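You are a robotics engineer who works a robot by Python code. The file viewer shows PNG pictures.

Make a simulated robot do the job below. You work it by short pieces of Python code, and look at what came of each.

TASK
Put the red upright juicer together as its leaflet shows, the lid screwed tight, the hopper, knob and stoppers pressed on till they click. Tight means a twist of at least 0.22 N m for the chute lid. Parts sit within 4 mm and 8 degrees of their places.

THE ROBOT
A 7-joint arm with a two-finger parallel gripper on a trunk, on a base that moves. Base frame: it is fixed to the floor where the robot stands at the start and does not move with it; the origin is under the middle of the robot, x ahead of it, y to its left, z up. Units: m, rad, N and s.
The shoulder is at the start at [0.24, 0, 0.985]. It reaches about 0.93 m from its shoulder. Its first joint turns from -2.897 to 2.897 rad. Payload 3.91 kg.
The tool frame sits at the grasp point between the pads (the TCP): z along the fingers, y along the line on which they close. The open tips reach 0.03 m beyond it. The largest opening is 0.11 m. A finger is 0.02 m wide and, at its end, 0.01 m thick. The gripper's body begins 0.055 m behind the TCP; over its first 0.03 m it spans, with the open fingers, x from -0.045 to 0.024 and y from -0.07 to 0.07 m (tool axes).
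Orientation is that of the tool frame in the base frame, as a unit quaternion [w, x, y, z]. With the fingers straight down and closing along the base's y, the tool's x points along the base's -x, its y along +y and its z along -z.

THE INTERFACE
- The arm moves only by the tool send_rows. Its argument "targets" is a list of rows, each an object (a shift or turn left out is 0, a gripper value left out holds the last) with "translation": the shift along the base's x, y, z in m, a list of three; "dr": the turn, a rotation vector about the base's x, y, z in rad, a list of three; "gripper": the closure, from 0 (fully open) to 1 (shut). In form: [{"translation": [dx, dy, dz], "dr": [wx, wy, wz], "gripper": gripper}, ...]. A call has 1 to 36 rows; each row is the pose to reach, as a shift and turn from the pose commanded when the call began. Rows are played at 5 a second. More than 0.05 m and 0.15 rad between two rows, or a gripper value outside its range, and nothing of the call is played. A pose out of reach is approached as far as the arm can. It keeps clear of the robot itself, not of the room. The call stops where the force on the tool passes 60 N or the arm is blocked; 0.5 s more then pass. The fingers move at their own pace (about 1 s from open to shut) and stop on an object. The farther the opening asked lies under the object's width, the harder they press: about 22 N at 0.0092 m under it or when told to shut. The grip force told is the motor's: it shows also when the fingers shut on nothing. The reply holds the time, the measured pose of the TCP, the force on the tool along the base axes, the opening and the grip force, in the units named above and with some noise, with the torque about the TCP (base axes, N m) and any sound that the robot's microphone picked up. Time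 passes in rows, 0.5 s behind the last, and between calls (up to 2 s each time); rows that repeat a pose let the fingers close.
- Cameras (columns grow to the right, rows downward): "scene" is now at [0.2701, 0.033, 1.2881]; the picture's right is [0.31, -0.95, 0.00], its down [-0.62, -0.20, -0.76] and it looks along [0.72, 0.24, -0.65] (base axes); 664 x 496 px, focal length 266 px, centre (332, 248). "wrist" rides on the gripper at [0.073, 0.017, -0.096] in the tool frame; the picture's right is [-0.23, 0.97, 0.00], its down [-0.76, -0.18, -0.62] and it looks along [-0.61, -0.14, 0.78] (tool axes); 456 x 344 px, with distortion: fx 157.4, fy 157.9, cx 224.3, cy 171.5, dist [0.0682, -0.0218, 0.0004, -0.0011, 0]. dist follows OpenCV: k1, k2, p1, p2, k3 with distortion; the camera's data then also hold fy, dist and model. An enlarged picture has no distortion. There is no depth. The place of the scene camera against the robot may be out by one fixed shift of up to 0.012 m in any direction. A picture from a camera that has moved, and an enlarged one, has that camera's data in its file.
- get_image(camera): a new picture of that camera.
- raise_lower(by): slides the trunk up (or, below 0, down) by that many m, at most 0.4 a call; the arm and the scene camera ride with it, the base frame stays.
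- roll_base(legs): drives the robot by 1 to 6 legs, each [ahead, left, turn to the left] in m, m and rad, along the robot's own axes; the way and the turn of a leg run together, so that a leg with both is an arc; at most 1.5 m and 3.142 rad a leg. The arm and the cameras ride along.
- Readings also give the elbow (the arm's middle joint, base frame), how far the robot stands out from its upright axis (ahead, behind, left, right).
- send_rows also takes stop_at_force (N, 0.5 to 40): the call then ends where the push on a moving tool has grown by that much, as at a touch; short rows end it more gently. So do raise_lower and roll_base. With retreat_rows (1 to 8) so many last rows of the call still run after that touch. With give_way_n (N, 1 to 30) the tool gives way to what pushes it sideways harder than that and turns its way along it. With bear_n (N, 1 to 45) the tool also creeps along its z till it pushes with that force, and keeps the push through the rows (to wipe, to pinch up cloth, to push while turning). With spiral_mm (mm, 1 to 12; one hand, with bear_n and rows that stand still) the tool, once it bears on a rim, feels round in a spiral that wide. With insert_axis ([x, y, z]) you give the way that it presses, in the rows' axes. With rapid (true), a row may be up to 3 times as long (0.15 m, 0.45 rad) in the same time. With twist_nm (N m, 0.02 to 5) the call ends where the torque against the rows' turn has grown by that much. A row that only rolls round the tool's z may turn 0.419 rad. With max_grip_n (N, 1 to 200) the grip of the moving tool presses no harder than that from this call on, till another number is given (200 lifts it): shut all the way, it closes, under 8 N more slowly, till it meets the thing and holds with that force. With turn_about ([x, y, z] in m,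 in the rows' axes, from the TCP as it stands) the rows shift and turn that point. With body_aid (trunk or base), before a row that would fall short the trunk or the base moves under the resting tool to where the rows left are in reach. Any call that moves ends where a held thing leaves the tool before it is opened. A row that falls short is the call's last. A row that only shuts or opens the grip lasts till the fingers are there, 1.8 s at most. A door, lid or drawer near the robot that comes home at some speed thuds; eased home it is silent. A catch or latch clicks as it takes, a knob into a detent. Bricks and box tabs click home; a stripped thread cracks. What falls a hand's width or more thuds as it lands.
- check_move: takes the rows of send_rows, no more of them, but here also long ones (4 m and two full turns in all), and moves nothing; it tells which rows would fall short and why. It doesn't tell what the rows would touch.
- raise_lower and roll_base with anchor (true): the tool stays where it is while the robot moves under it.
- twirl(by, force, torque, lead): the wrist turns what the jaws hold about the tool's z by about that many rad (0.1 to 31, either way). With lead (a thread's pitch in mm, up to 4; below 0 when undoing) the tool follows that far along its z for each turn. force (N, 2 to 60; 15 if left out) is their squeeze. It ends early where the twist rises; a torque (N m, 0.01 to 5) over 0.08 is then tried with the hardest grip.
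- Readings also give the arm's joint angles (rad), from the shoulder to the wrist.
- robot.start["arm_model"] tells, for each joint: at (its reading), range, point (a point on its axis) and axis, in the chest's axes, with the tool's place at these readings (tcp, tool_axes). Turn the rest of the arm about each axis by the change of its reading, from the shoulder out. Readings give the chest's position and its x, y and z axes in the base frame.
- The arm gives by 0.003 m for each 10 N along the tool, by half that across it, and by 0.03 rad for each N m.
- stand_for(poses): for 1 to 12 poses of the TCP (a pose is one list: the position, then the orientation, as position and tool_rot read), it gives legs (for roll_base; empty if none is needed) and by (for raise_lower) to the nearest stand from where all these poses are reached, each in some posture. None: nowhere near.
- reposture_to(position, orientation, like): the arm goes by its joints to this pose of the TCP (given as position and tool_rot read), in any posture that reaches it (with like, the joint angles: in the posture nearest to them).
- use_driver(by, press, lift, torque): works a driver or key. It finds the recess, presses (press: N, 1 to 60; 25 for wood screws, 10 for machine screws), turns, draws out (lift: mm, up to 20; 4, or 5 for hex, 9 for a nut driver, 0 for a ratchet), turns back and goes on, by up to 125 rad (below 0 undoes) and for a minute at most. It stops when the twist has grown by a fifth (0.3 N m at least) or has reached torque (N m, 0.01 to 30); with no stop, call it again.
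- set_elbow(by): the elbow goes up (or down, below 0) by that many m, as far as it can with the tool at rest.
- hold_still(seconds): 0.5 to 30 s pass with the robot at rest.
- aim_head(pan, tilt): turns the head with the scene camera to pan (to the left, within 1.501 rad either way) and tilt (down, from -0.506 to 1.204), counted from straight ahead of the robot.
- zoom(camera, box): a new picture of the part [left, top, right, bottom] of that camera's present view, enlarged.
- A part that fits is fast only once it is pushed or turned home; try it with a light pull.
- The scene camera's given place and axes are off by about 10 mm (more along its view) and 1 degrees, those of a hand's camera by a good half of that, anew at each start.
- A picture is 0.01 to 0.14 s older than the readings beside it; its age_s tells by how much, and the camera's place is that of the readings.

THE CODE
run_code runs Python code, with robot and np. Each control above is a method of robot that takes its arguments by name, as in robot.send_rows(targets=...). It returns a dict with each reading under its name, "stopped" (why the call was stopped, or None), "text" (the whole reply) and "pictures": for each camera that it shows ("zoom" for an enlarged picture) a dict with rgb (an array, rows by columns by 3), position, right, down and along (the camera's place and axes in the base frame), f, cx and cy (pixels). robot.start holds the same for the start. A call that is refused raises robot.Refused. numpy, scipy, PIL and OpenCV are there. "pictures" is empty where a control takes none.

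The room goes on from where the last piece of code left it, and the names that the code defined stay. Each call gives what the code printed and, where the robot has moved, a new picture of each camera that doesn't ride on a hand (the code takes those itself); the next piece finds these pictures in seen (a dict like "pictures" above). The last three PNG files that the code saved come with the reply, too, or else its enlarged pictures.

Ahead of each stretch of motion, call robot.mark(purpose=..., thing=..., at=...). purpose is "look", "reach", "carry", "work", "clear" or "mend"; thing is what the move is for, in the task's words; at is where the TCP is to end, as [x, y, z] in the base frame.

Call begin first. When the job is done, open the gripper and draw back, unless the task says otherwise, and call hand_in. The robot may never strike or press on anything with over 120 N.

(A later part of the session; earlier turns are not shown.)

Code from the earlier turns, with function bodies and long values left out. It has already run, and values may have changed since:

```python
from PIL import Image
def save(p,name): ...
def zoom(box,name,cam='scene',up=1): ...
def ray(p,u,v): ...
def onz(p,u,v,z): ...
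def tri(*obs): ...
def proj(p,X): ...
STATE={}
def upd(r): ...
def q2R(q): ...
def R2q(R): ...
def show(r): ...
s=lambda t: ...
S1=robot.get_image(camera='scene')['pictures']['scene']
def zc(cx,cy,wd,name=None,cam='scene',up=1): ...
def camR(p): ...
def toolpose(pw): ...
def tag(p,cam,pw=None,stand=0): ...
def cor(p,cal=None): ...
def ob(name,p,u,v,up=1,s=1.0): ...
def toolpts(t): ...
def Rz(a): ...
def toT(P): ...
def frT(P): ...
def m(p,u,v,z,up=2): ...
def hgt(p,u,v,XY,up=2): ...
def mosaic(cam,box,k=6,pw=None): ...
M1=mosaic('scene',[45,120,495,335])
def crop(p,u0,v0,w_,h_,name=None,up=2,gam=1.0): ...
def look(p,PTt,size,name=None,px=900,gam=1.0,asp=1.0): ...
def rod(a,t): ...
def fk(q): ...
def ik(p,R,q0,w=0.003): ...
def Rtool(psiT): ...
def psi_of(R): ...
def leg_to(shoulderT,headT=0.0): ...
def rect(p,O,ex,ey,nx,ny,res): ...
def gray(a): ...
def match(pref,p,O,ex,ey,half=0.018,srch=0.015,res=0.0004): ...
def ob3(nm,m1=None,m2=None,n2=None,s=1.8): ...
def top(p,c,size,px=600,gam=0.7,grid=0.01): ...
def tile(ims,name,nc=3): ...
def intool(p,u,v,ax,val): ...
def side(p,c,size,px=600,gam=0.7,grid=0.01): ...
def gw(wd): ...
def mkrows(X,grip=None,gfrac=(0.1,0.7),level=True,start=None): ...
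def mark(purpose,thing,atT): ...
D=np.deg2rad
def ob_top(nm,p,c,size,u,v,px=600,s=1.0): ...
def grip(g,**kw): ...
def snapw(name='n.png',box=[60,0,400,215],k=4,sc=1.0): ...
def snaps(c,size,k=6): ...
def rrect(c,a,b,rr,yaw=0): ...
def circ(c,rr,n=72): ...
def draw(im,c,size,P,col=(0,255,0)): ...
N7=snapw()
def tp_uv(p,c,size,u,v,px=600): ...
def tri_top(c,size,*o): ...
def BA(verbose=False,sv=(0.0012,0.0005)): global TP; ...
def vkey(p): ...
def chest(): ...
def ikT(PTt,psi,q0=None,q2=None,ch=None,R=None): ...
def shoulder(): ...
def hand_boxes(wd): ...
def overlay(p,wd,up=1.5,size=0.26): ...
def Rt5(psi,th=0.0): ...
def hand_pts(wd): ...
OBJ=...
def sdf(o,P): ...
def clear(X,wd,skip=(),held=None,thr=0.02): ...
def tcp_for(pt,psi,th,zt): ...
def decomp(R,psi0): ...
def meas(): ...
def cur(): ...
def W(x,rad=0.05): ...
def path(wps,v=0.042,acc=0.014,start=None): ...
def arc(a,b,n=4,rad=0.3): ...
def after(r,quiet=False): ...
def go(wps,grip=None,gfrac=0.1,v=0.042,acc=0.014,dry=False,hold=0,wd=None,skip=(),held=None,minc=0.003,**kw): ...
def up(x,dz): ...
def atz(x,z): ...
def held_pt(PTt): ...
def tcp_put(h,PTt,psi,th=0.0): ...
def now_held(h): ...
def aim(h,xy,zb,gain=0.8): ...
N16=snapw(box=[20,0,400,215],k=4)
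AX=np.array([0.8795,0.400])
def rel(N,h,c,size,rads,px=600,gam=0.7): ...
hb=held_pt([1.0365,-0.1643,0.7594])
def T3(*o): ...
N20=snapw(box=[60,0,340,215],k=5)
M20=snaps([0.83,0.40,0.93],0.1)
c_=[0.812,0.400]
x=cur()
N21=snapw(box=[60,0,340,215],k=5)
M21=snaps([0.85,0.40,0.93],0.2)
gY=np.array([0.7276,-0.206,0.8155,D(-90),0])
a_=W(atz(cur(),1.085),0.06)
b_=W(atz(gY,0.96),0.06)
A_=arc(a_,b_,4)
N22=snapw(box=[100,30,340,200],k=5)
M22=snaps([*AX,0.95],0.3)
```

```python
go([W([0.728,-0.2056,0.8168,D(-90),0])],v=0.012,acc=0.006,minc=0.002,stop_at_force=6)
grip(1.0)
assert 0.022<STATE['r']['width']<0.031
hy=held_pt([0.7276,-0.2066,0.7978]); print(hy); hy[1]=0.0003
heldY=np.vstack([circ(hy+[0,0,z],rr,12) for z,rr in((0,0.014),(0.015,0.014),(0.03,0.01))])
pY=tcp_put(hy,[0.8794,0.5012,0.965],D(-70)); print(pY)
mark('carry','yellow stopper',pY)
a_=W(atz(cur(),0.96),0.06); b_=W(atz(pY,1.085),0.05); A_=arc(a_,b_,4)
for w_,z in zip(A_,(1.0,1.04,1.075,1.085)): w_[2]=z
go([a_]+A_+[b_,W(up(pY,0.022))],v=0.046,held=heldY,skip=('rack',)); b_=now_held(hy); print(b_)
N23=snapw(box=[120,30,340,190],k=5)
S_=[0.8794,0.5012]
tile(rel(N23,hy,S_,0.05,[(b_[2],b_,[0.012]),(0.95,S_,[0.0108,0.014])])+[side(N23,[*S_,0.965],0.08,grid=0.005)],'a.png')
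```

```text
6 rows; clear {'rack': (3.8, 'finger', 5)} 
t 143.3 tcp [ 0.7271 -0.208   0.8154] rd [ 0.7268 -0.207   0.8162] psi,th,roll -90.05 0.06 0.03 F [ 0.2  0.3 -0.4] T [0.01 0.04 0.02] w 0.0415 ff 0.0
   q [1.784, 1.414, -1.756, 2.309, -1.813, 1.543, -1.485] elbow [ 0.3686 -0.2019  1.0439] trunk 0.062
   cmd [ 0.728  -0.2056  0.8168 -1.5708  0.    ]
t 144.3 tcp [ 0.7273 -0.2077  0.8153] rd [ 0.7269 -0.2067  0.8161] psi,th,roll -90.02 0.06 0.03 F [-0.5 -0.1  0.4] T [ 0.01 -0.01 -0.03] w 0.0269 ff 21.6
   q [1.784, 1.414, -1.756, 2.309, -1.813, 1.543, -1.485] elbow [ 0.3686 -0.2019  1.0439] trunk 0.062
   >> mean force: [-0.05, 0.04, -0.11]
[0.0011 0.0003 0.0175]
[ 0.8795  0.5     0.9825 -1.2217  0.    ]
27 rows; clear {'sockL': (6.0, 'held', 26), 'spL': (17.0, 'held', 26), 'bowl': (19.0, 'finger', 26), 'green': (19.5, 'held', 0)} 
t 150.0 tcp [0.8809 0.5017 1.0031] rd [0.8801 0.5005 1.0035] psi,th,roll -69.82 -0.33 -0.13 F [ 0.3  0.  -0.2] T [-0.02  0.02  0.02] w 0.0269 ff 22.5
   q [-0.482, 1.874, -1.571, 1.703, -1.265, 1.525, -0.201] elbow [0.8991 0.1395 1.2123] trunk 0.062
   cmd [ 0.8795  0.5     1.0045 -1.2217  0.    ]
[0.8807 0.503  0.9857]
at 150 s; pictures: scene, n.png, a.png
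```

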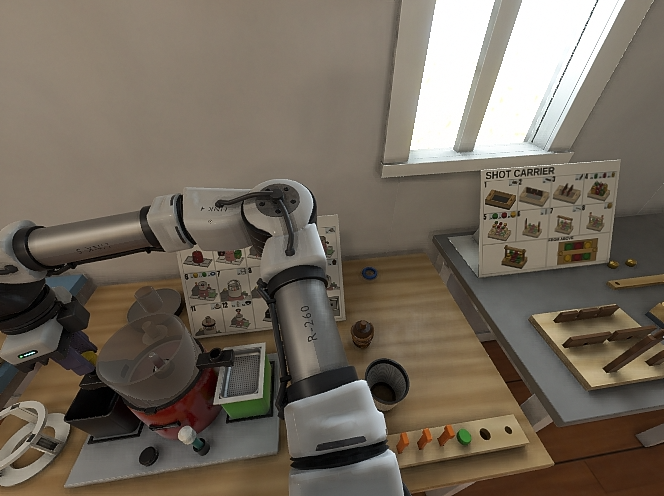

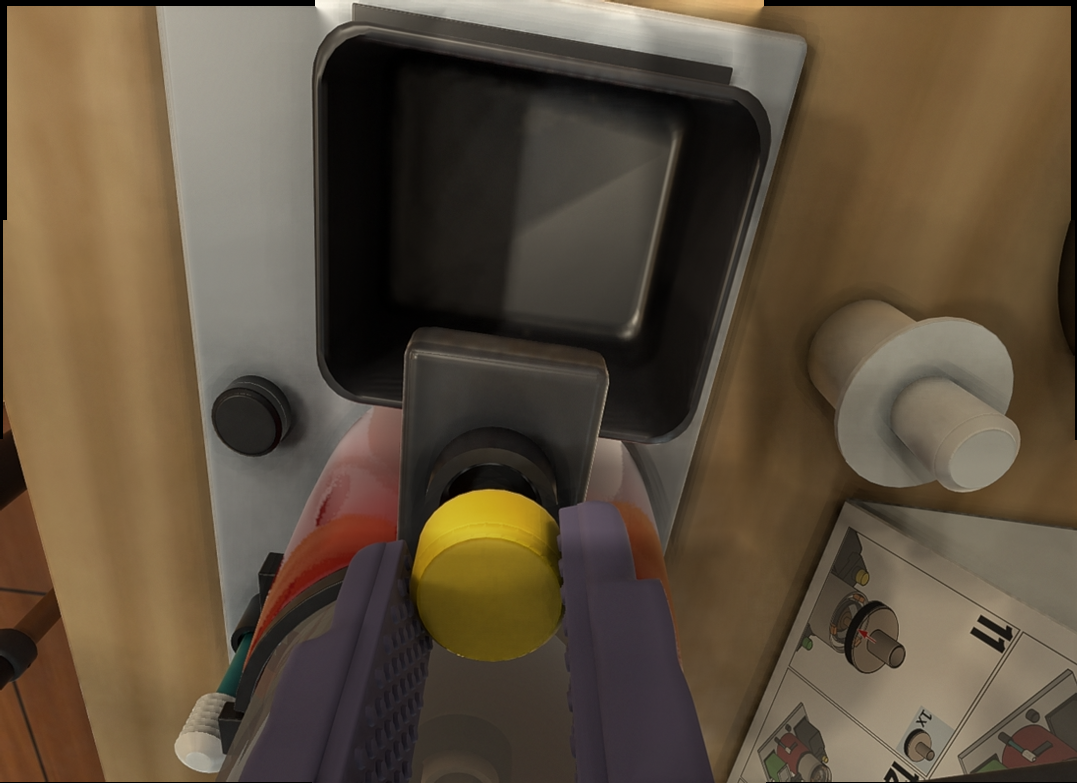

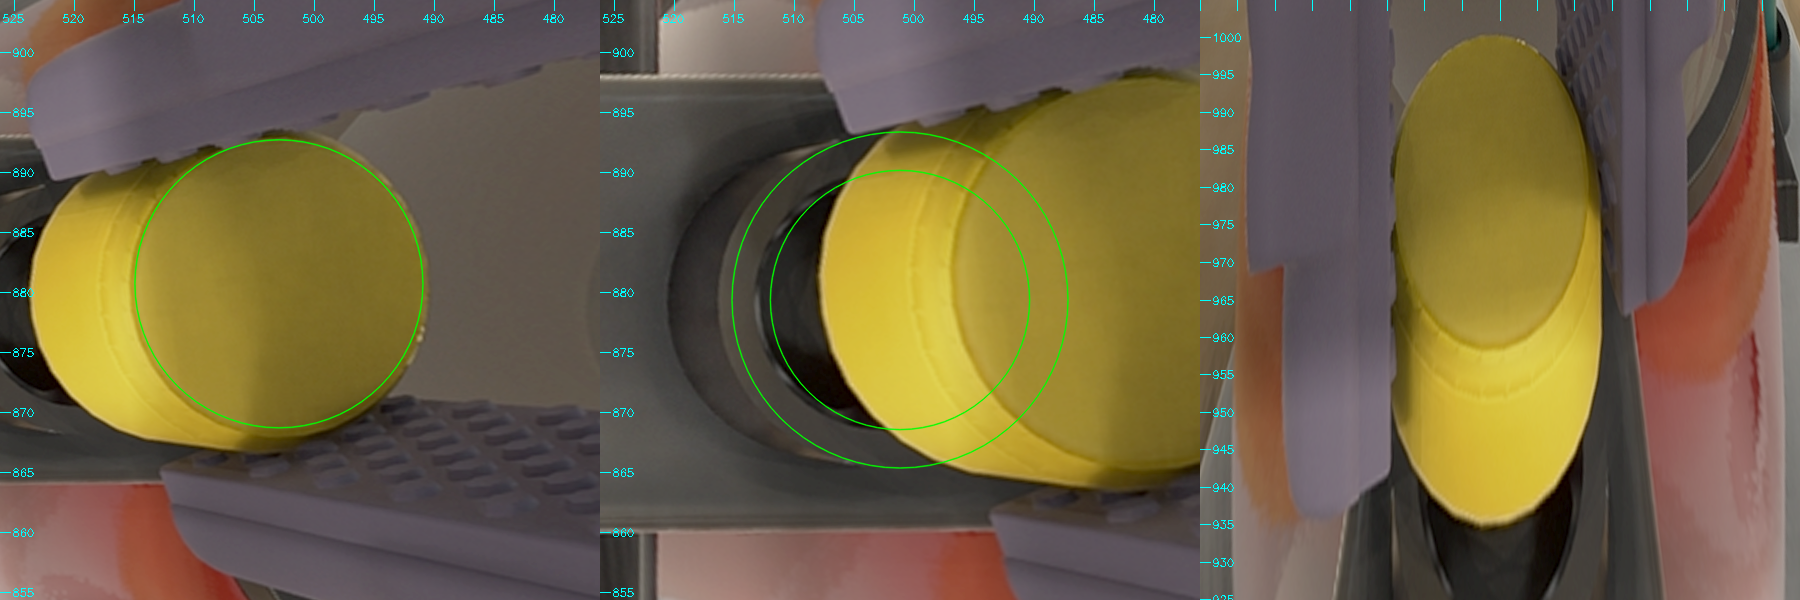

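```python
x=cur(); x[0]-=0.0006; x[1]+=0.0001
go([W(up(x,-0.003),0.002),W(atz(x,0.976))],v=0.0025,acc=0.002,skip=('sockL','spL'),stop_at_force=9); print(now_held(hy))
```

```text
13 rows; clear {'bowl': (19.2, 'finger', 0)} 
t 153.0 tcp [0.8797 0.4987 0.981 ] rd [0.8794 0.498  0.9834] psi,th,roll -69.92 -0.31 0.12 F [1.1 3.  0.3] T [ 0.03 -0.07  0.02] w 0.0269 ff 21.5
   q [-0.478, 1.852, -1.599, 1.73, -1.297, 1.494, -0.187] elbow [0.9031 0.14   1.2056] trunk 0.063
   >> heard: snap
   >> stopped in row 12: the force on the tool changed by as much as was asked; the commanded pose now lies on the row's line, as far along as the tool got
   cmd [ 0.8789  0.5001  0.981  -1.2217  0.    ]
[0.8796 0.4999 0.9635]
at 153 s; pictures: scene
```

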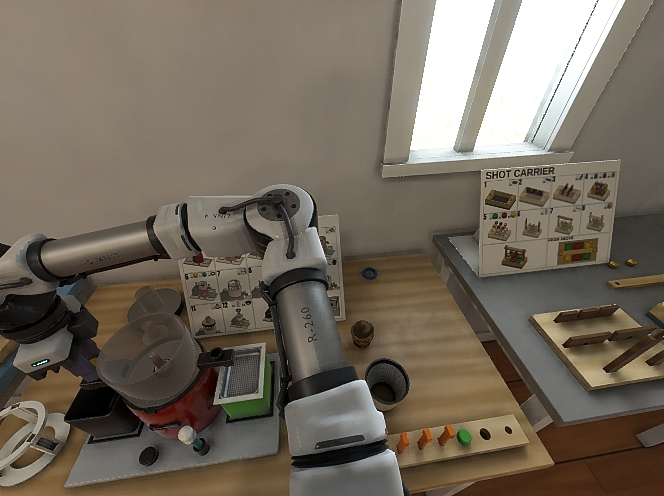

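```python
mark('clear','yellow stopper',atz(cur(),1.08))
grip(gw(0.039))
N24=snapw(box=[120,30,340,190],k=5,name=None)
OBJ['sockL']=('cyl',0.8795,0.501,0.0145,0.94,0.965); del OBJ['green']
gG=np.array([0.7277,-0.1592,0.8168,D(-75),0])
mark('reach','green stopper',gG)
a_=W(atz(cur(),1.085),0.06); b_=W(atz(gG,0.96),0.06); A_=arc(a_,b_,4)
for w_,z in zip(A_,(1.085,1.06,1.02,0.99)): w_[2]=z
go([a_]+A_+[b_,W(atz(gG,0.86))],v=0.046,skip=('sockL',))
N25=snapw(box=[100,30,340,200],k=5,name=None); M25=snaps([*AX,0.95],0.3)
Image.fromarray(M25['rgb']).save('m.png')
tile([top(N25,[0.7274,-0.1598,0.7978],0.05,grid=0.005)]+rel(N24,hy,S_,0.05,[(0.965,S_,[0.012])])+rel(M25,hy,[0.88,0.298],0.05,[(0.95,[0.8803,0.2981],[0.00885,0.0118])]),'a.png')
```

```text
t 153.8 tcp [0.8788 0.4971 0.9818] rd [0.8784 0.498  0.9828] psi,th,roll -69.97 -0.28 0.06 F [ 0.4 -0.6  0.3] T [ 0.01 -0.    0.03] w 0.039 ff 0.0
   q [-0.473, 1.854, -1.599, 1.738, -1.297, 1.494, -0.183] elbow [0.907  0.1365 1.2004] trunk 0.063
   >> mean force: [0.1, 2.27, 0.52]
25 rows; clear {'bowl': (19.1, 'finger', 0)} 
t 159.1 tcp [ 0.7293 -0.1618  0.862 ] rd [ 0.7281 -0.1609  0.8622] psi,th,roll -74.65 -0.27 -0.36 F [ 0.  -0.4  0.4] T [0.01 0.02 0.01] w 0.039 ff 0.1
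   q [1.761, 1.489, -1.662, 2.45, -1.689, 1.581, -1.604] elbow [ 0.3709 -0.2106  1.0672] trunk 0.063
   cmd [ 0.7277 -0.1592  0.86   -1.309   0.    ]
at 159 s; pictures: scene, m.png, a.png
```

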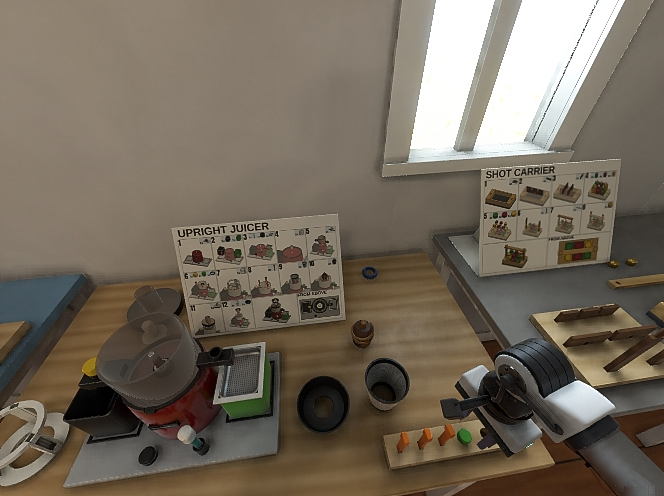

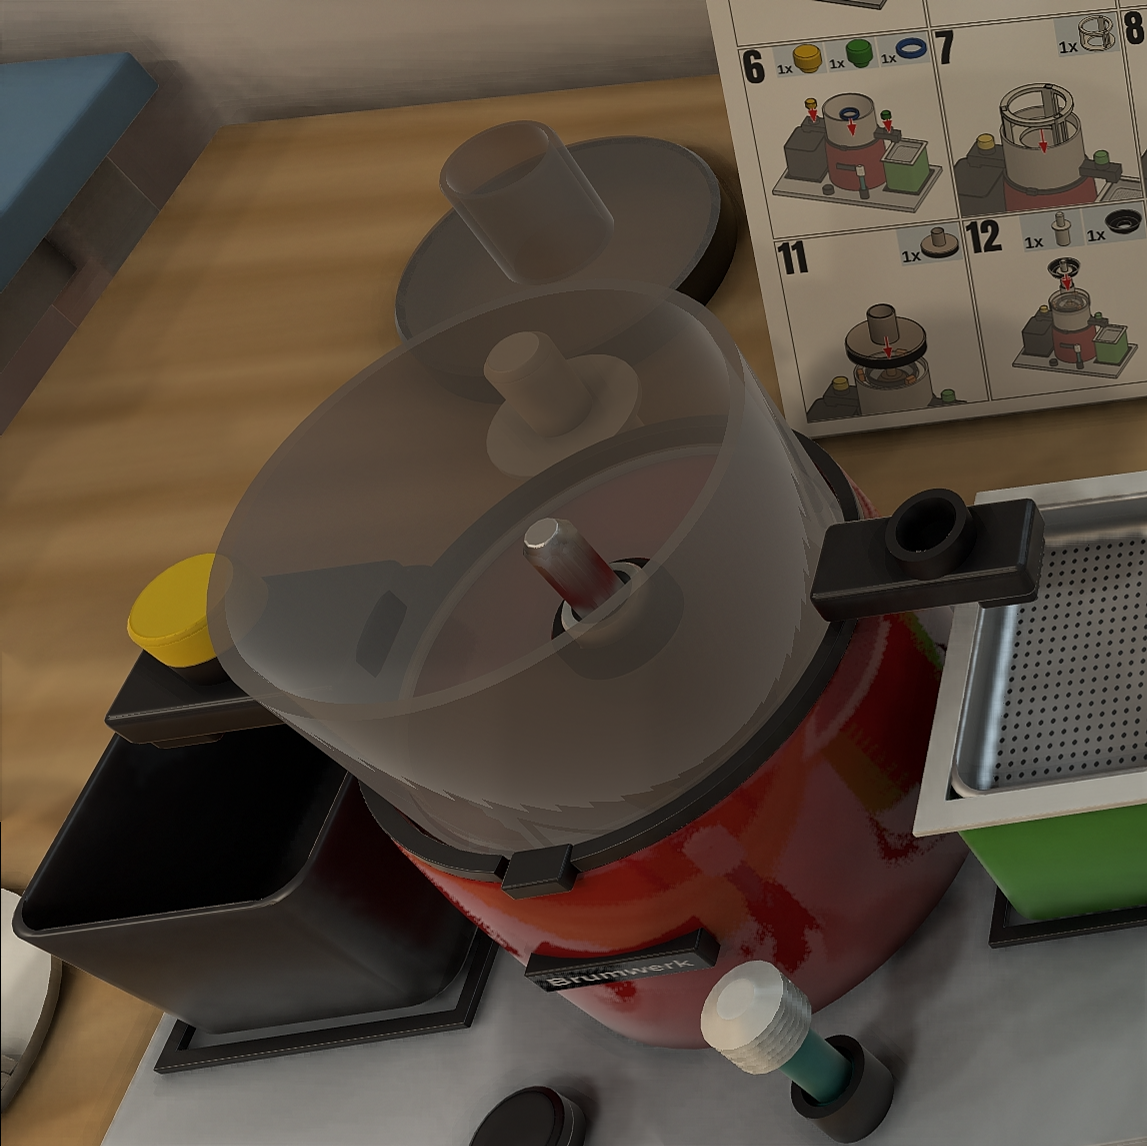

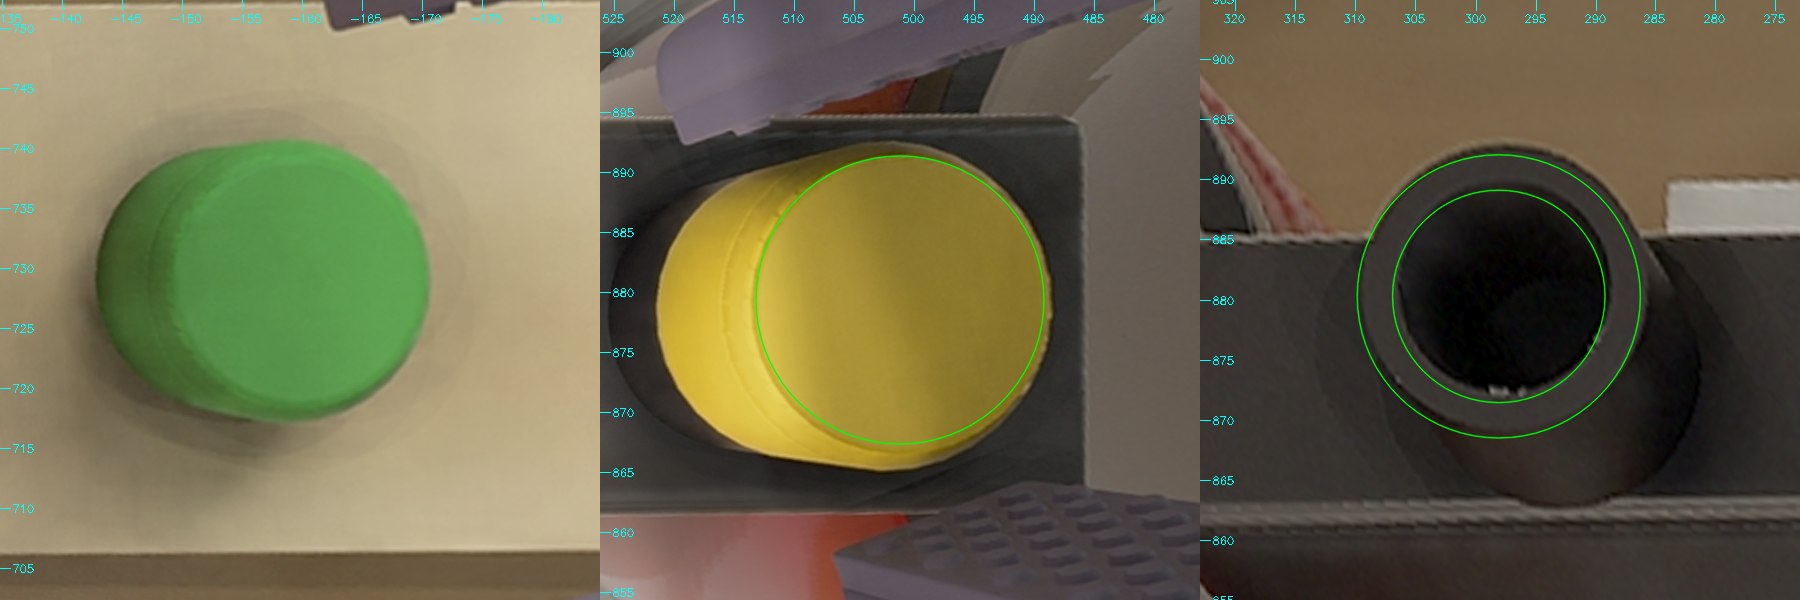

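```python
go([W([0.7277,-0.1588,0.8168,D(-75),0])],v=0.012,acc=0.006,minc=0.002,stop_at_force=6)
grip(1.0)
assert 0.018<STATE['r']['width']<0.027
hg=held_pt([0.7282,-0.1599,0.7978]); print(hg); hg[1]=0.0003
heldG=np.vstack([circ(hg+[0,0,z],rr,12) for z,rr in((0,0.012),(0.015,0.012),(0.03,0.008))])
S_=[0.8805,0.2977]
pG=tcp_put(hg,[*S_,0.965],D(45)); print(pG)
mark('carry','green stopper',pG)
a_=W(atz(cur(),0.96),0.06); b_=W(atz(pG,1.06),0.04); A_=arc(a_,b_,4)
for w_,z in zip(A_,(0.99,1.02,1.045,1.06)): w_[2]=z
go([a_]+A_+[b_,W(up(pG,0.022))],v=0.046,held=heldG,skip=('rack',)); b_=now_held(hg); print(b_)
N26=snapw(box=[120,30,340,190],k=5); M26=snaps([*S_,0.96],0.08)
tile(rel(N26,hg,S_,0.05,[(b_[2],b_,[0.010]),(0.95,S_,[0.00885,0.0118])])+[side(N26,[*S_,0.965],0.08,grid=0.005),side(M26,[*S_,0.965],0.08,grid=0.005)],'a.png',2)
```

```text
6 rows; clear {'rack': (3.8, 'finger', 5)} 
t 161.3 tcp [ 0.7295 -0.1596  0.8187] rd [ 0.7292 -0.1594  0.8179] psi,th,roll -74.71 -0.17 -0.29 F [ 0.1 -0.5 -0.5] T [-0.02  0.02  0.02] w 0.039 ff 0.0
   q [1.763, 1.433, -1.791, 2.428, -1.826, 1.538, -1.611] elbow [ 0.3707 -0.2083  1.0468] trunk 0.063
   cmd [ 0.7277 -0.1588  0.8168 -1.309   0.    ]
t 162.2 tcp [ 0.7293 -0.1596  0.8186] rd [ 0.7291 -0.1594  0.8179] psi,th,roll -74.72 -0.17 -0.31 F [-0.  -0.2 -0.5] T [-0.06 -0.02  0.  ] w 0.0226 ff 22.1
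   q [1.763, 1.433, -1.791, 2.428, -1.826, 1.538, -1.611] elbow [ 0.3707 -0.2083  1.0468] trunk 0.063
   >> mean force: [-0.33, -0.05, -0.32]
[-0.     -0.0011  0.0208]
[0.8807 0.2975 0.9858 0.7854 0.    ]
22 rows; clear {'sockR': (6.0, 'held', 21), 'bowl': (11.8, 'finger', 21), 'spR': (19.0, 'held', 21)} 
t 167.0 tcp [0.8832 0.2965 1.007 ] rd [0.8836 0.2978 1.0081] psi,th,roll 44.94 -0.38 0.01 F [-0.5 -1.2  0.1] T [ 0.01 -0.01 -0.01] w 0.0226 ff 21.6
   q [0.103, 1.751, -1.365, 2.18, -1.3, 1.637, -2.278] elbow [ 0.8784 -0.0615  1.1793] trunk 0.063
   cmd [0.8807 0.2975 1.0078 0.7854 0.    ]
[0.8829 0.2967 0.9862]
at 167 s; pictures: scene, n.png, a.png
```

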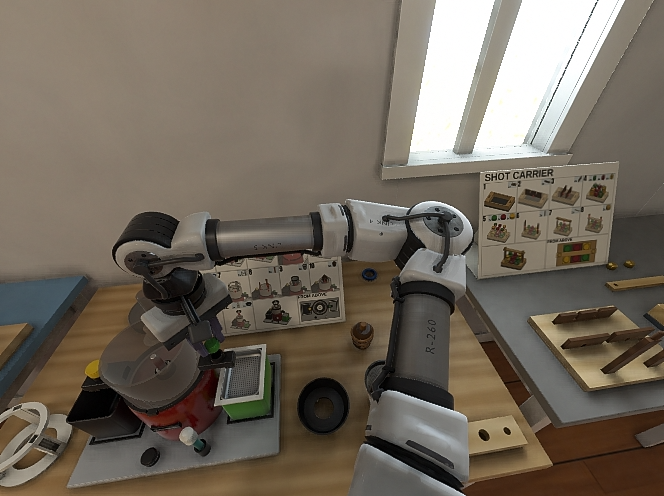

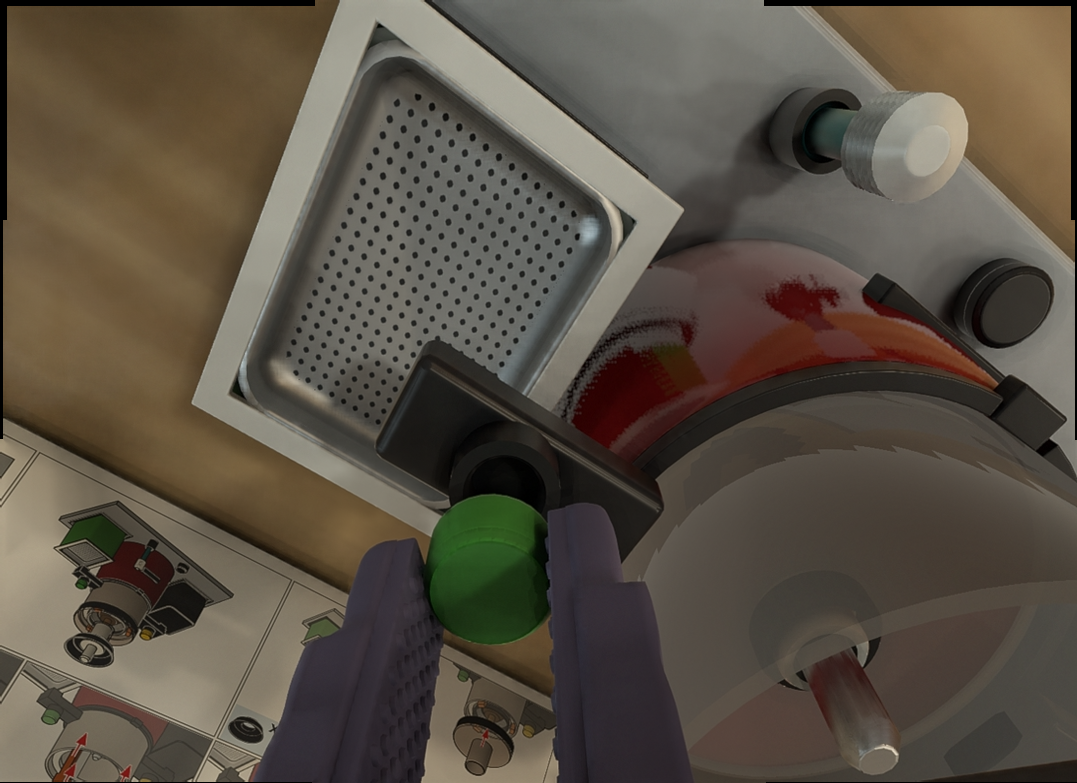

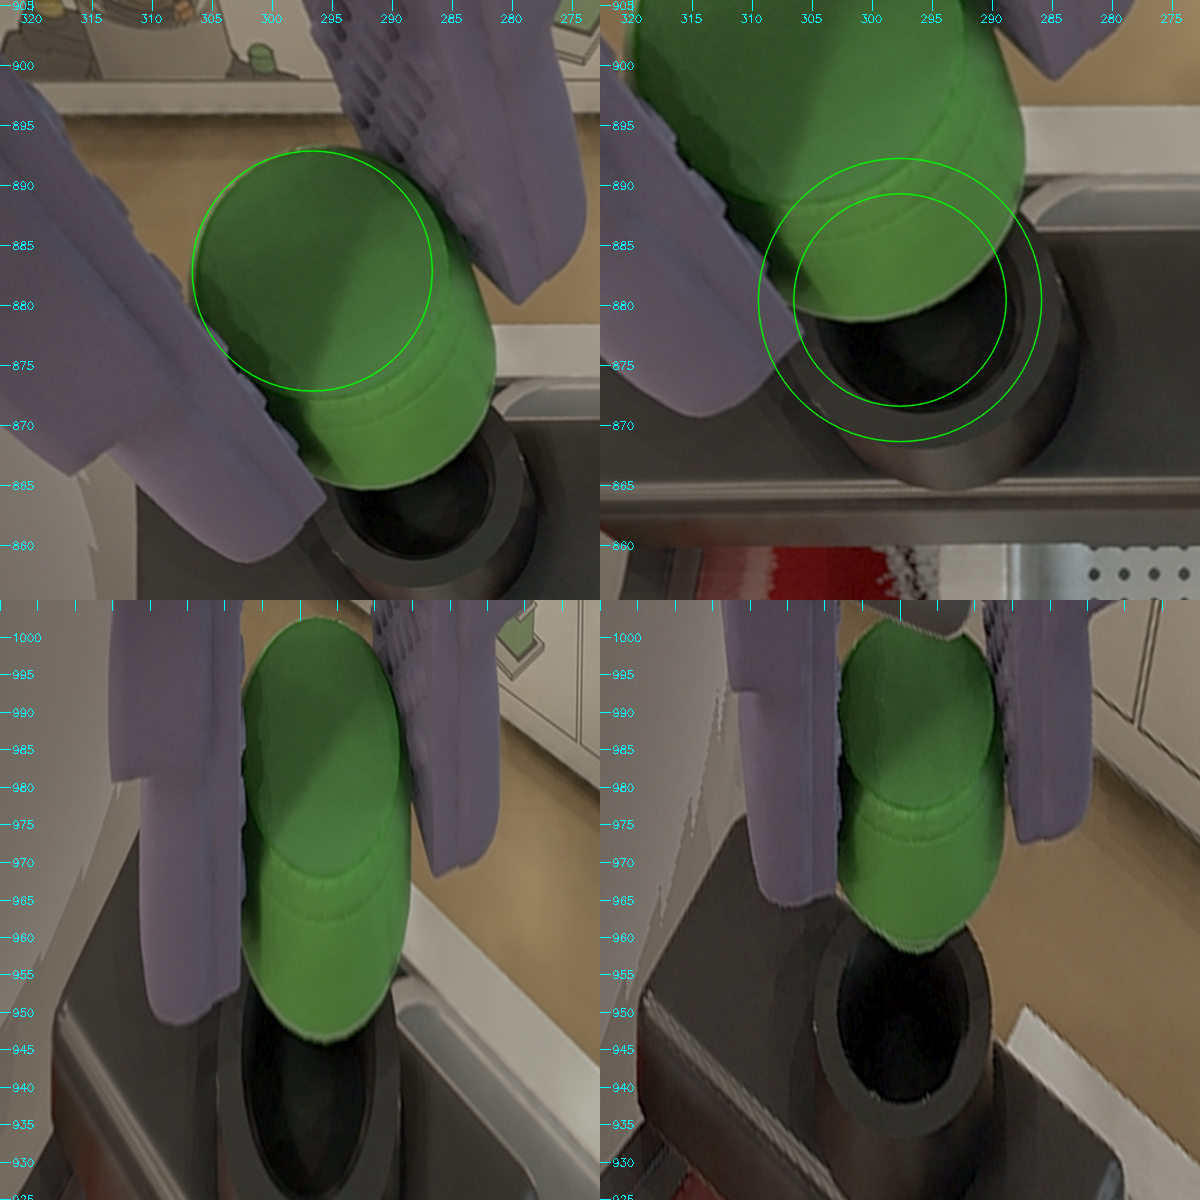

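```python
x=cur(); x[0]-=0.0018
go([W(up(x,-0.004))],v=0.0025,acc=0.002,skip=('sockR','spR'),stop_at_force=4); b_=now_held(hg); print(b_)
x=cur(); e=np.array([0.8802,0.2972])-0.5*(b_[:2]+b_[:2]+toT(STATE['r']['position'])[:2]-toT(STATE['p'])[:2]); print(e); x[:2]+=0.7*e
go([W(up(x,-0.002),0.002),W(atz(x,0.979))],v=0.0025,acc=0.002,skip=('sockR','spR'),stop_at_force=9); print(now_held(hg))
```

```text
3 rows; clear {'bowl': (11.9, 'finger', 0)} 
t 168.0 tcp [0.8787 0.2956 1.0039] rd [0.8805 0.2969 1.0047] psi,th,roll 44.94 -0.41 0.01 F [ 0.7 -0.   0.1] T [ 0.02 -0.01  0.  ] w 0.0226 ff 21.7
   q [0.105, 1.747, -1.37, 2.192, -1.306, 1.632, -2.271] elbow [ 0.8752 -0.0648  1.1794] trunk 0.057
   cmd [0.8789 0.2975 1.0038 0.7854 0.    ]
[0.8784 0.2957 0.9831]
[0.0009 0.0008]
12 rows; clear {'bowl': (11.4, 'finger', 1)} 
t 170.8 tcp [0.8813 0.2965 0.9837] rd [0.8805 0.2975 0.9848] psi,th,roll 44.89 -0.42 0.02 F [-0.8 -1.   1.1] T [-0.04  0.03 -0.01] w 0.0226 ff 22.5
   q [0.101, 1.724, -1.417, 2.203, -1.353, 1.606, -2.265] elbow [ 0.8783 -0.0606  1.1717] trunk 0.057
   >> heard: snap
   >> stopped in row 12: the force on the tool changed by as much as was asked; the commanded pose now lies on the row's line, as far along as the tool got
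   cmd [0.8795 0.298  0.9837 0.7854 0.    ]
[0.881  0.2967 0.9629]
at 171 s; pictures: scene
```

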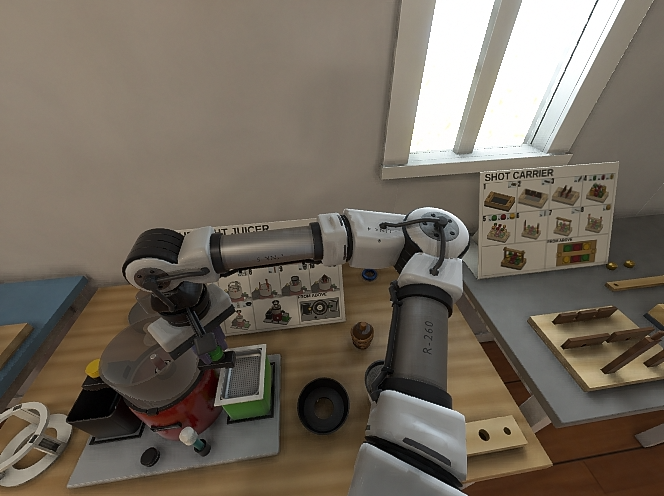

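```python
Sn=tag(robot.get_image(camera='scene')['pictures']['scene'],'s')
print('sill L top',T3((S1,397,93),(Sn,381,163)),'sill L bottom',T3((S1,397,106),(Sn,381,178)),'frame',T3((S1,400,91),(Sn,385,159)))
for z in (0.0,0.1): print(m(N16,990,575,z,1),m(N7,1212,153,z,1))
OBJ['wall']=('box',1.40,0.2,0.09,2,0,2.5,0)
gR=np.array([1.2155,-0.0895,0.7945,D(-45),0])
print(clear(gR,0.066),ikT(gR[:3],gR[3]))
```

```text
sill L top (array([ 1.316 , -0.1185,  1.1098]), 4.3) sill L bottom (array([ 1.3039, -0.1212,  1.0714]), 0.5) frame (array([ 1.323 , -0.1297,  1.1162]), 8.7)
[ 1.3412 -0.8019  0.    ] [1.2949 1.3399 0.    ]
[ 1.3204 -0.7386  0.1   ] [1.2749 1.2736 0.1   ]
{'table': (5.1, 'finger', 0)} (array([ 0.228 ,  1.446 , -1.6865,  0.8199, -1.5838,  1.4013, -2.2144]), np.float64(1.5282269778518945e-05), array([ 0.8593, -0.1047,  1.0607]))
at 171 s; pictures: none, as the robot has not moved
```

```python
OBJ['sill']=('box',1.34,-0.5,0.045,0.385,1.07,1.115,0); OBJ['wall']=('box',1.42,0.2,0.09,2,0,2.5,0)
mark('clear','green stopper',atz(cur(),1.05))
grip(gw(0.031))
N27=snapw(box=[120,30,340,190],k=5,name=None)
OBJ['sockR']=('cyl',0.8803,0.297,0.012,0.938,0.965)
mark('reach','blue sealing ring',gR)
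go([W(atz(cur(),1.05),0.04),W([1.06,0.02,1.0,D(-10),0],0.15),W(atz(gR,0.93),0.06),W(atz(gR,0.84))],v=0.046,grip=gw(0.064),gfrac=0.4,wd=0.031,skip=('sockR',))
N28=snapw(box=[100,30,340,200],k=5)
tile(rel(N28,hg,gR,0.08,[(0.768,gR,[0.018,0.024])])+[side(M1,[1.2155,-0.0895,0.765],0.07,grid=0.005)]+rel(N27,hg,S_,0.05,[(0.965,S_,[0.010])]),'a.png')
```

```text
t 171.7 tcp [0.8802 0.2972 0.9842] rd [0.8802 0.2976 0.9843] psi,th,roll 44.90 -0.32 -0.08 F [ 0.9 -0.4  1.1] T [ 0.   -0.04 -0.01] w 0.0304 ff 0.0
   q [0.101, 1.724, -1.415, 2.204, -1.353, 1.606, -2.265] elbow [ 0.8783 -0.0606  1.1717] trunk 0.057
   >> mean force: [-0.08, 0.14, 0.17]
18 rows; clear {'bowl': (9.0, 'finger', 0), 'leaflet': (11.5, 'cam', 14)} 
t 175.7 tcp [ 1.2159 -0.0908  0.8421] rd [ 1.2168 -0.0906  0.8437] psi,th,roll -44.99 -0.24 0.14 F [-0.8  0.5 -0.5] T [-0.01 -0.02  0.  ] w 0.0636 ff 0.0
   q [0.241, 1.501, -1.637, 0.841, -1.576, 1.477, -2.213] elbow [ 0.8575 -0.106   1.0814] trunk 0.057
   cmd [ 1.2155 -0.0895  0.84   -0.7854  0.    ]
at 176 s; pictures: scene, n.png, a.png
```

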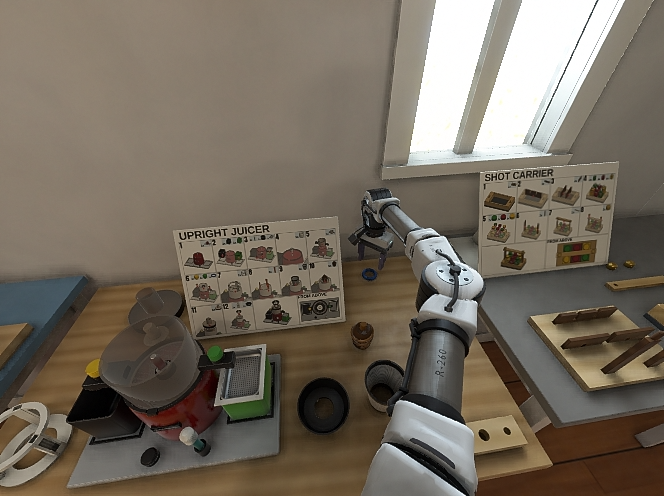

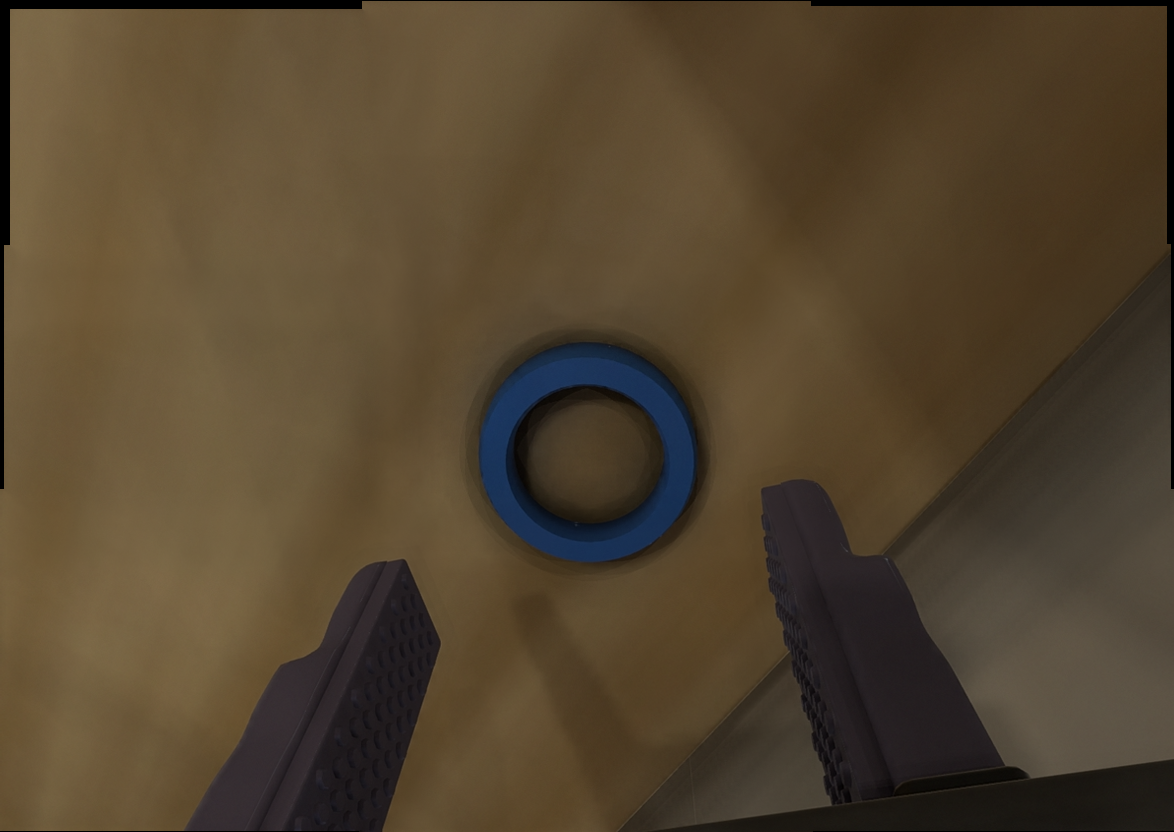

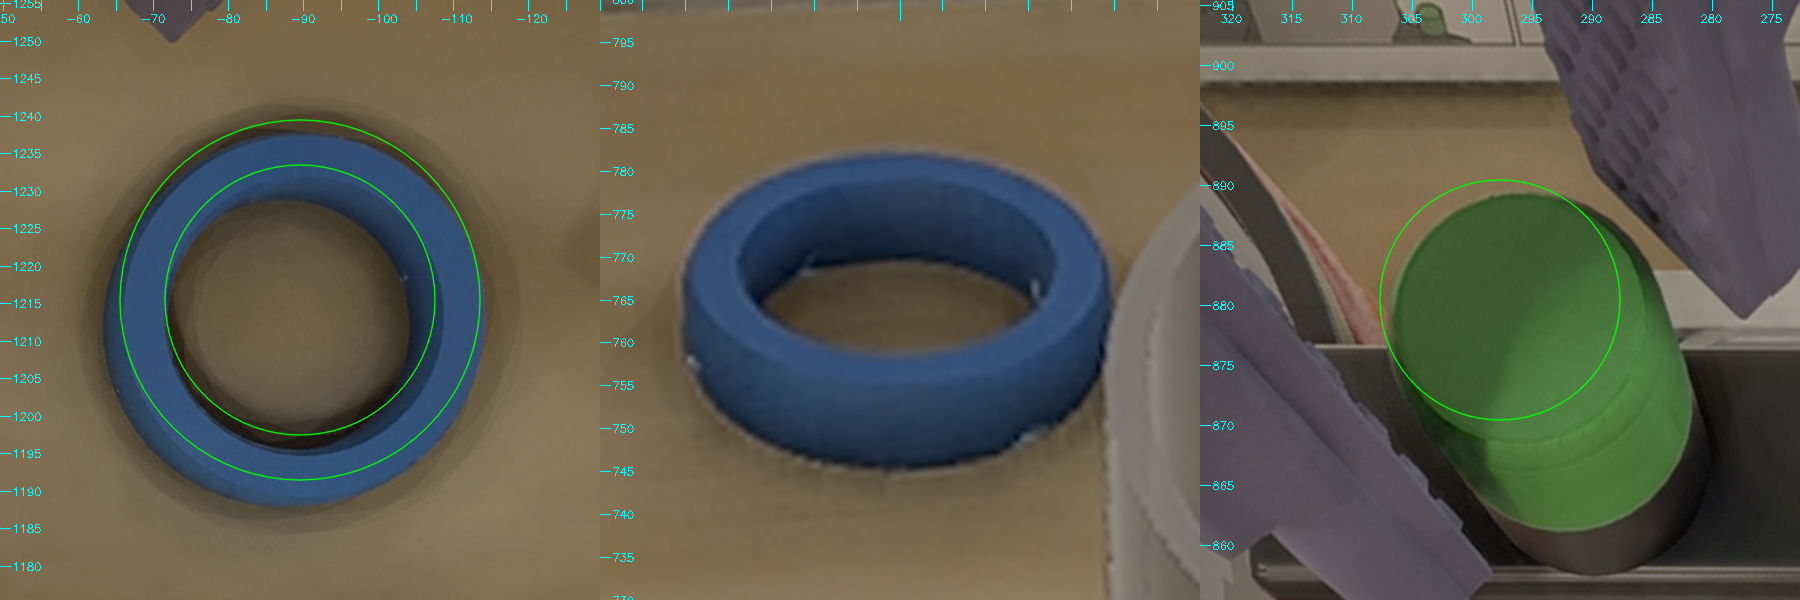

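```python
go([W([1.2138,-0.0898,0.7945,D(-45),0])],v=0.01,acc=0.005,minc=0.002,stop_at_force=6)
z_=0.5*(STATE['p'][2]+STATE['r']['position'][2]); print(z_)
if abs(z_-0.7937)>0.0012: go([W(up(cur(),0.7937-z_))],v=0.002,acc=0.002,minc=0.001,stop_at_force=6)
grip(1.0)
assert 0.043<STATE['r']['width']<0.052
hr=held_pt([1.214,-0.090,0.7594]); print(hr); hr[1]=0.0003
heldR=np.vstack([circ(hr+[0,0,-z],0.024,16) for z in(0,0.01)])
pR=tcp_put(hr,[0.8797,0.3997,0.9135],D(0)); print(pR)
mark('carry','blue sealing ring',pR)
go([W([1.20,-0.092,0.93,D(-45),0],0.06),W([1.0,0.05,1.06,D(-30),0],0.15),W(atz(pR,1.075),0.04),W(atz(pR,1.02))],v=0.046,held=heldR,skip=('table',),minc=0.012); b_=now_held(hr); print(b_)
N29=snapw(box=[100,10,360,200],k=5)
tile(rel(N29,hr,AX,0.08,[(b_[2]+0.01,b_,[0.018,0.024])])+rel(N29,hr,AX,0.16,[(1.004,AX,[0.0615,0.0655])])+rel(N29,hr,AX,0.08,[(0.928,AX,[0.0155])]),'a.png')
```

```text
7 rows; clear {'table': (5.1, 'finger', 6), 'leaflet': (15.7, 'cam', 0)} 
t 178.1 tcp [ 1.2145 -0.092   0.7954] rd [ 1.2143 -0.0904  0.7963] psi,th,roll -44.94 -0.27 0.05 F [-0.3 -0.  -0.2] T [-0.01  0.01  0.  ] w 0.0636 ff 0.1
   q [0.227, 1.438, -1.663, 0.803, -1.599, 1.414, -2.232] elbow [ 0.8567 -0.1012  1.0592] trunk 0.057
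   cmd [ 1.2138 -0.0898  0.7945 -0.7854  0.    ]
0.7958741707514421
2 rows; clear {'table': (2.9, 'finger', 1)} 
t 178.9 tcp [ 1.2141 -0.0893  0.7947] rd [ 1.2143 -0.0902  0.794 ] psi,th,roll -44.88 -0.19 0.01 F [-0.2  0.4 -0.2] T [0. 0. 0.] w 0.0636 ff 0.0
   q [0.229, 1.435, -1.665, 0.81, -1.6, 1.41, -2.227] elbow [ 0.858  -0.1039  1.0585] trunk 0.057
   cmd [ 1.2138 -0.0898  0.7923 -0.7854  0.    ]
t 180.1 tcp [ 1.2134 -0.0922  0.7926] rd [ 1.2139 -0.0897  0.7941] psi,th,roll -44.83 -0.24 0.09 F [-0.  -0.7  0.8] T [0.   0.02 0.04] w 0.048 ff 22.1
   q [0.229, 1.435, -1.665, 0.808, -1.6, 1.41, -2.229] elbow [ 0.858  -0.1039  1.0585] trunk 0.057
   >> mean force: [0.27, 0.04, -0.01]
[0.001  0.0019 0.0332]
[0.8807 0.3994 0.9467 0.     0.    ]
22 rows; clear {'leaflet': (13.2, 'cam', 2)} 
t 184.8 tcp [0.8811 0.3987 1.022 ] rd [0.8816 0.3996 1.0226] psi,th,roll 0.14 0.02 -0.24 F [-0.8  0.7 -0.2] T [-0.04  0.03  0.02] w 0.048 ff 21.6
   q [-0.188, 1.861, -1.45, 1.97, -1.258, 1.569, -1.426] elbow [0.9001 0.0405 1.2194] trunk 0.057
   cmd [0.8807 0.3994 1.02   0.     0.    ]
[0.8801 0.3989 0.9888]
at 185 s; pictures: scene, n.png, a.png
```

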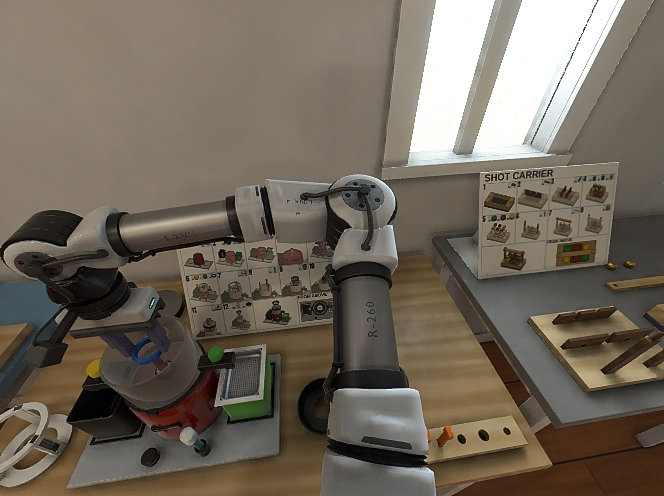

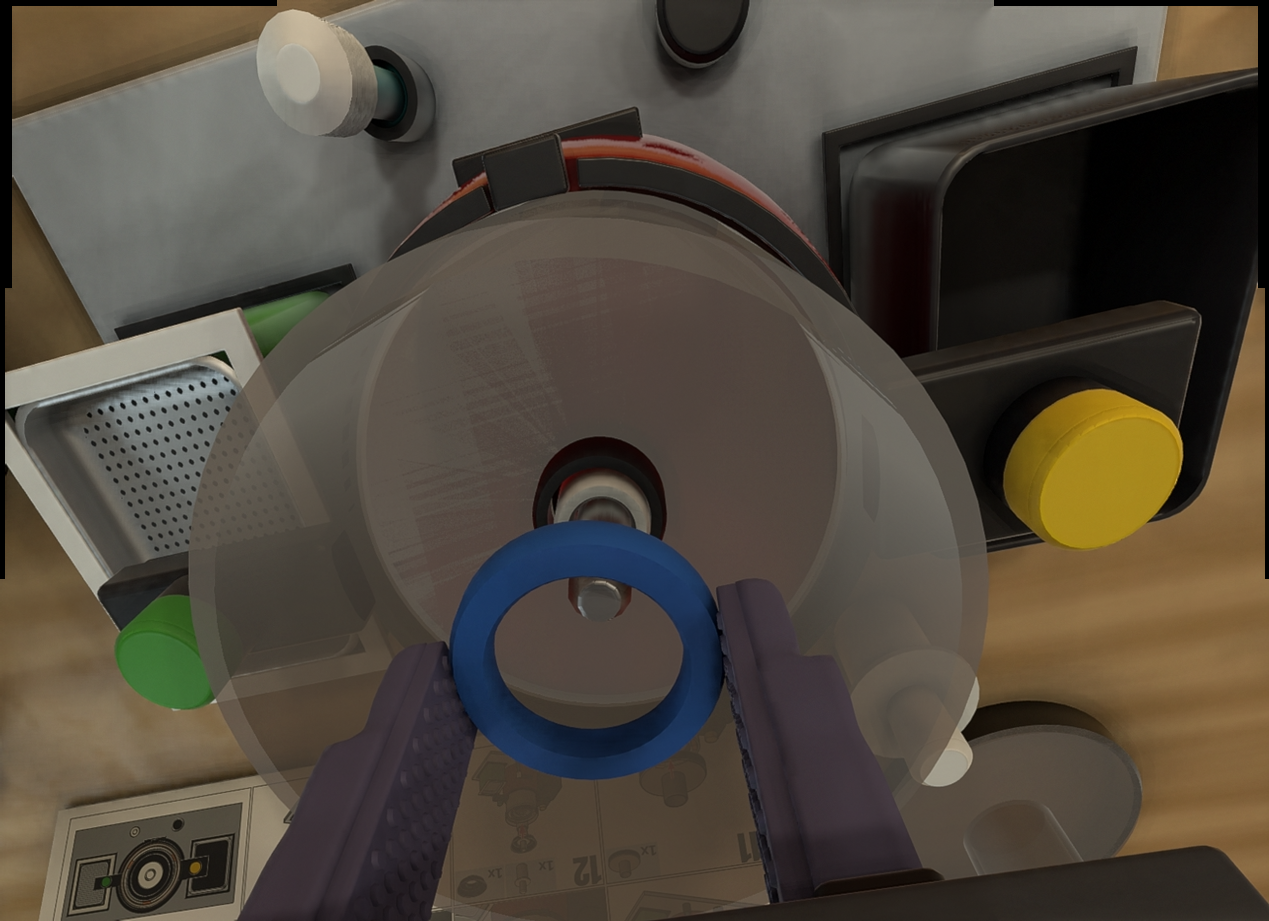

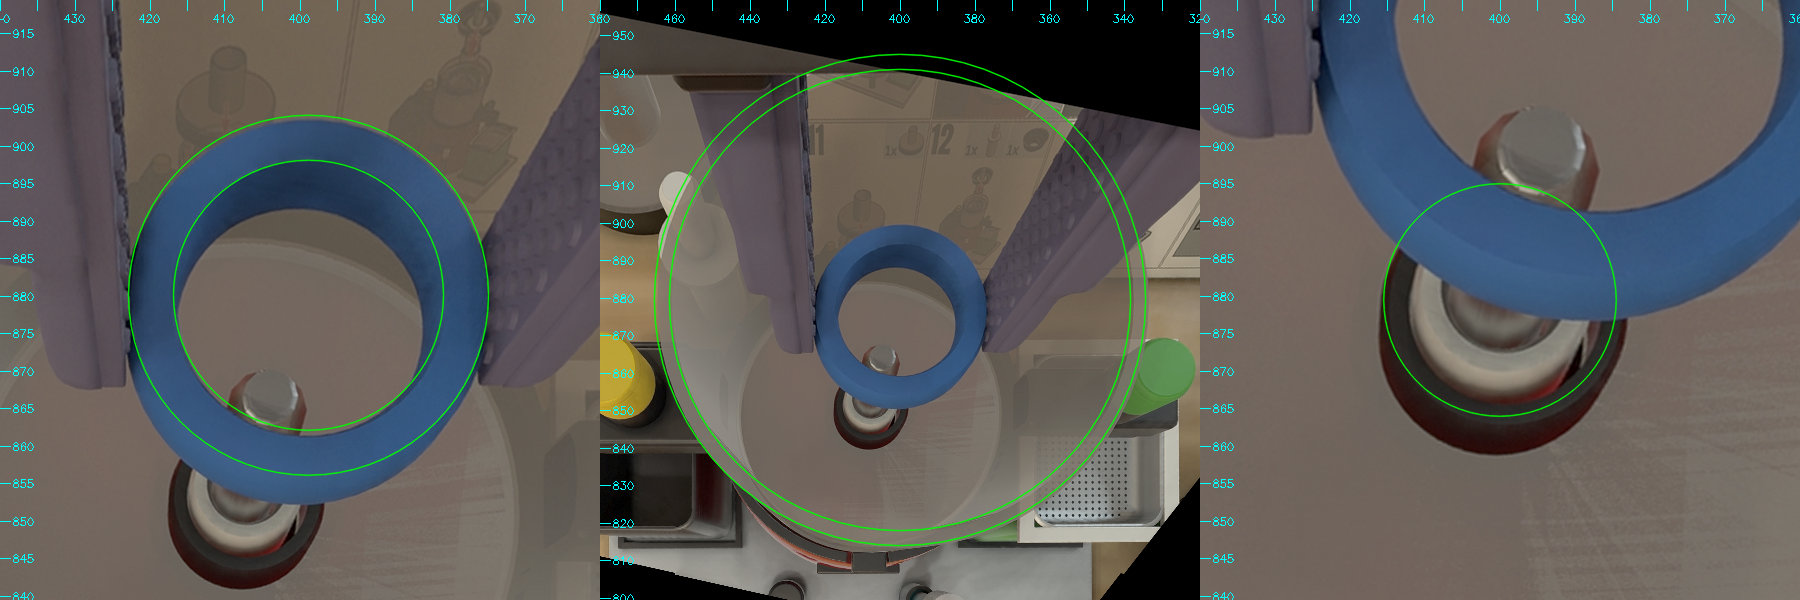

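```python
x=cur(); x[0]-=0.0009
go([W(atz(x,0.951))],v=0.005,acc=0.0025,skip=('shaft',),minc=0.0005,stop_at_force=3); b_=now_held(hr); print(b_)
N30=snapw(box=[100,10,360,200],k=5); M30=snaps([*AX,0.98],0.2)
Image.fromarray(M30['rgb']).save('m.png')
tile(rel(N30,hr,AX,0.08,[(b_[2]+0.01,b_,[0.018,0.024]),(0.928,AX,[0.0155])])+rel(N30,hr,AX,0.16,[(0.9135,AX,[0.0615])]),'a.png')
```

```text
16 rows; clear {'bowl': (2.0, 'body', 15), 'motor2': (3.5, 'finger', 15)} 
t 188.4 tcp [0.8807 0.399  0.9528] rd [0.8799 0.3976 0.9529] psi,th,roll 0.07 0.07 -0.11 F [ 0.7  0.9 -1.1] T [-0.02 -0.03  0.02] w 0.048 ff 21.6
   q [-0.199, 1.78, -1.58, 2.018, -1.386, 1.475, -1.395] elbow [0.9087 0.0365 1.1838] trunk 0.057
   cmd [0.8798 0.3994 0.951  0.     0.    ]
[0.8797 0.3993 0.9196]
at 188 s; pictures: scene, n.png, m.png, a.png
```

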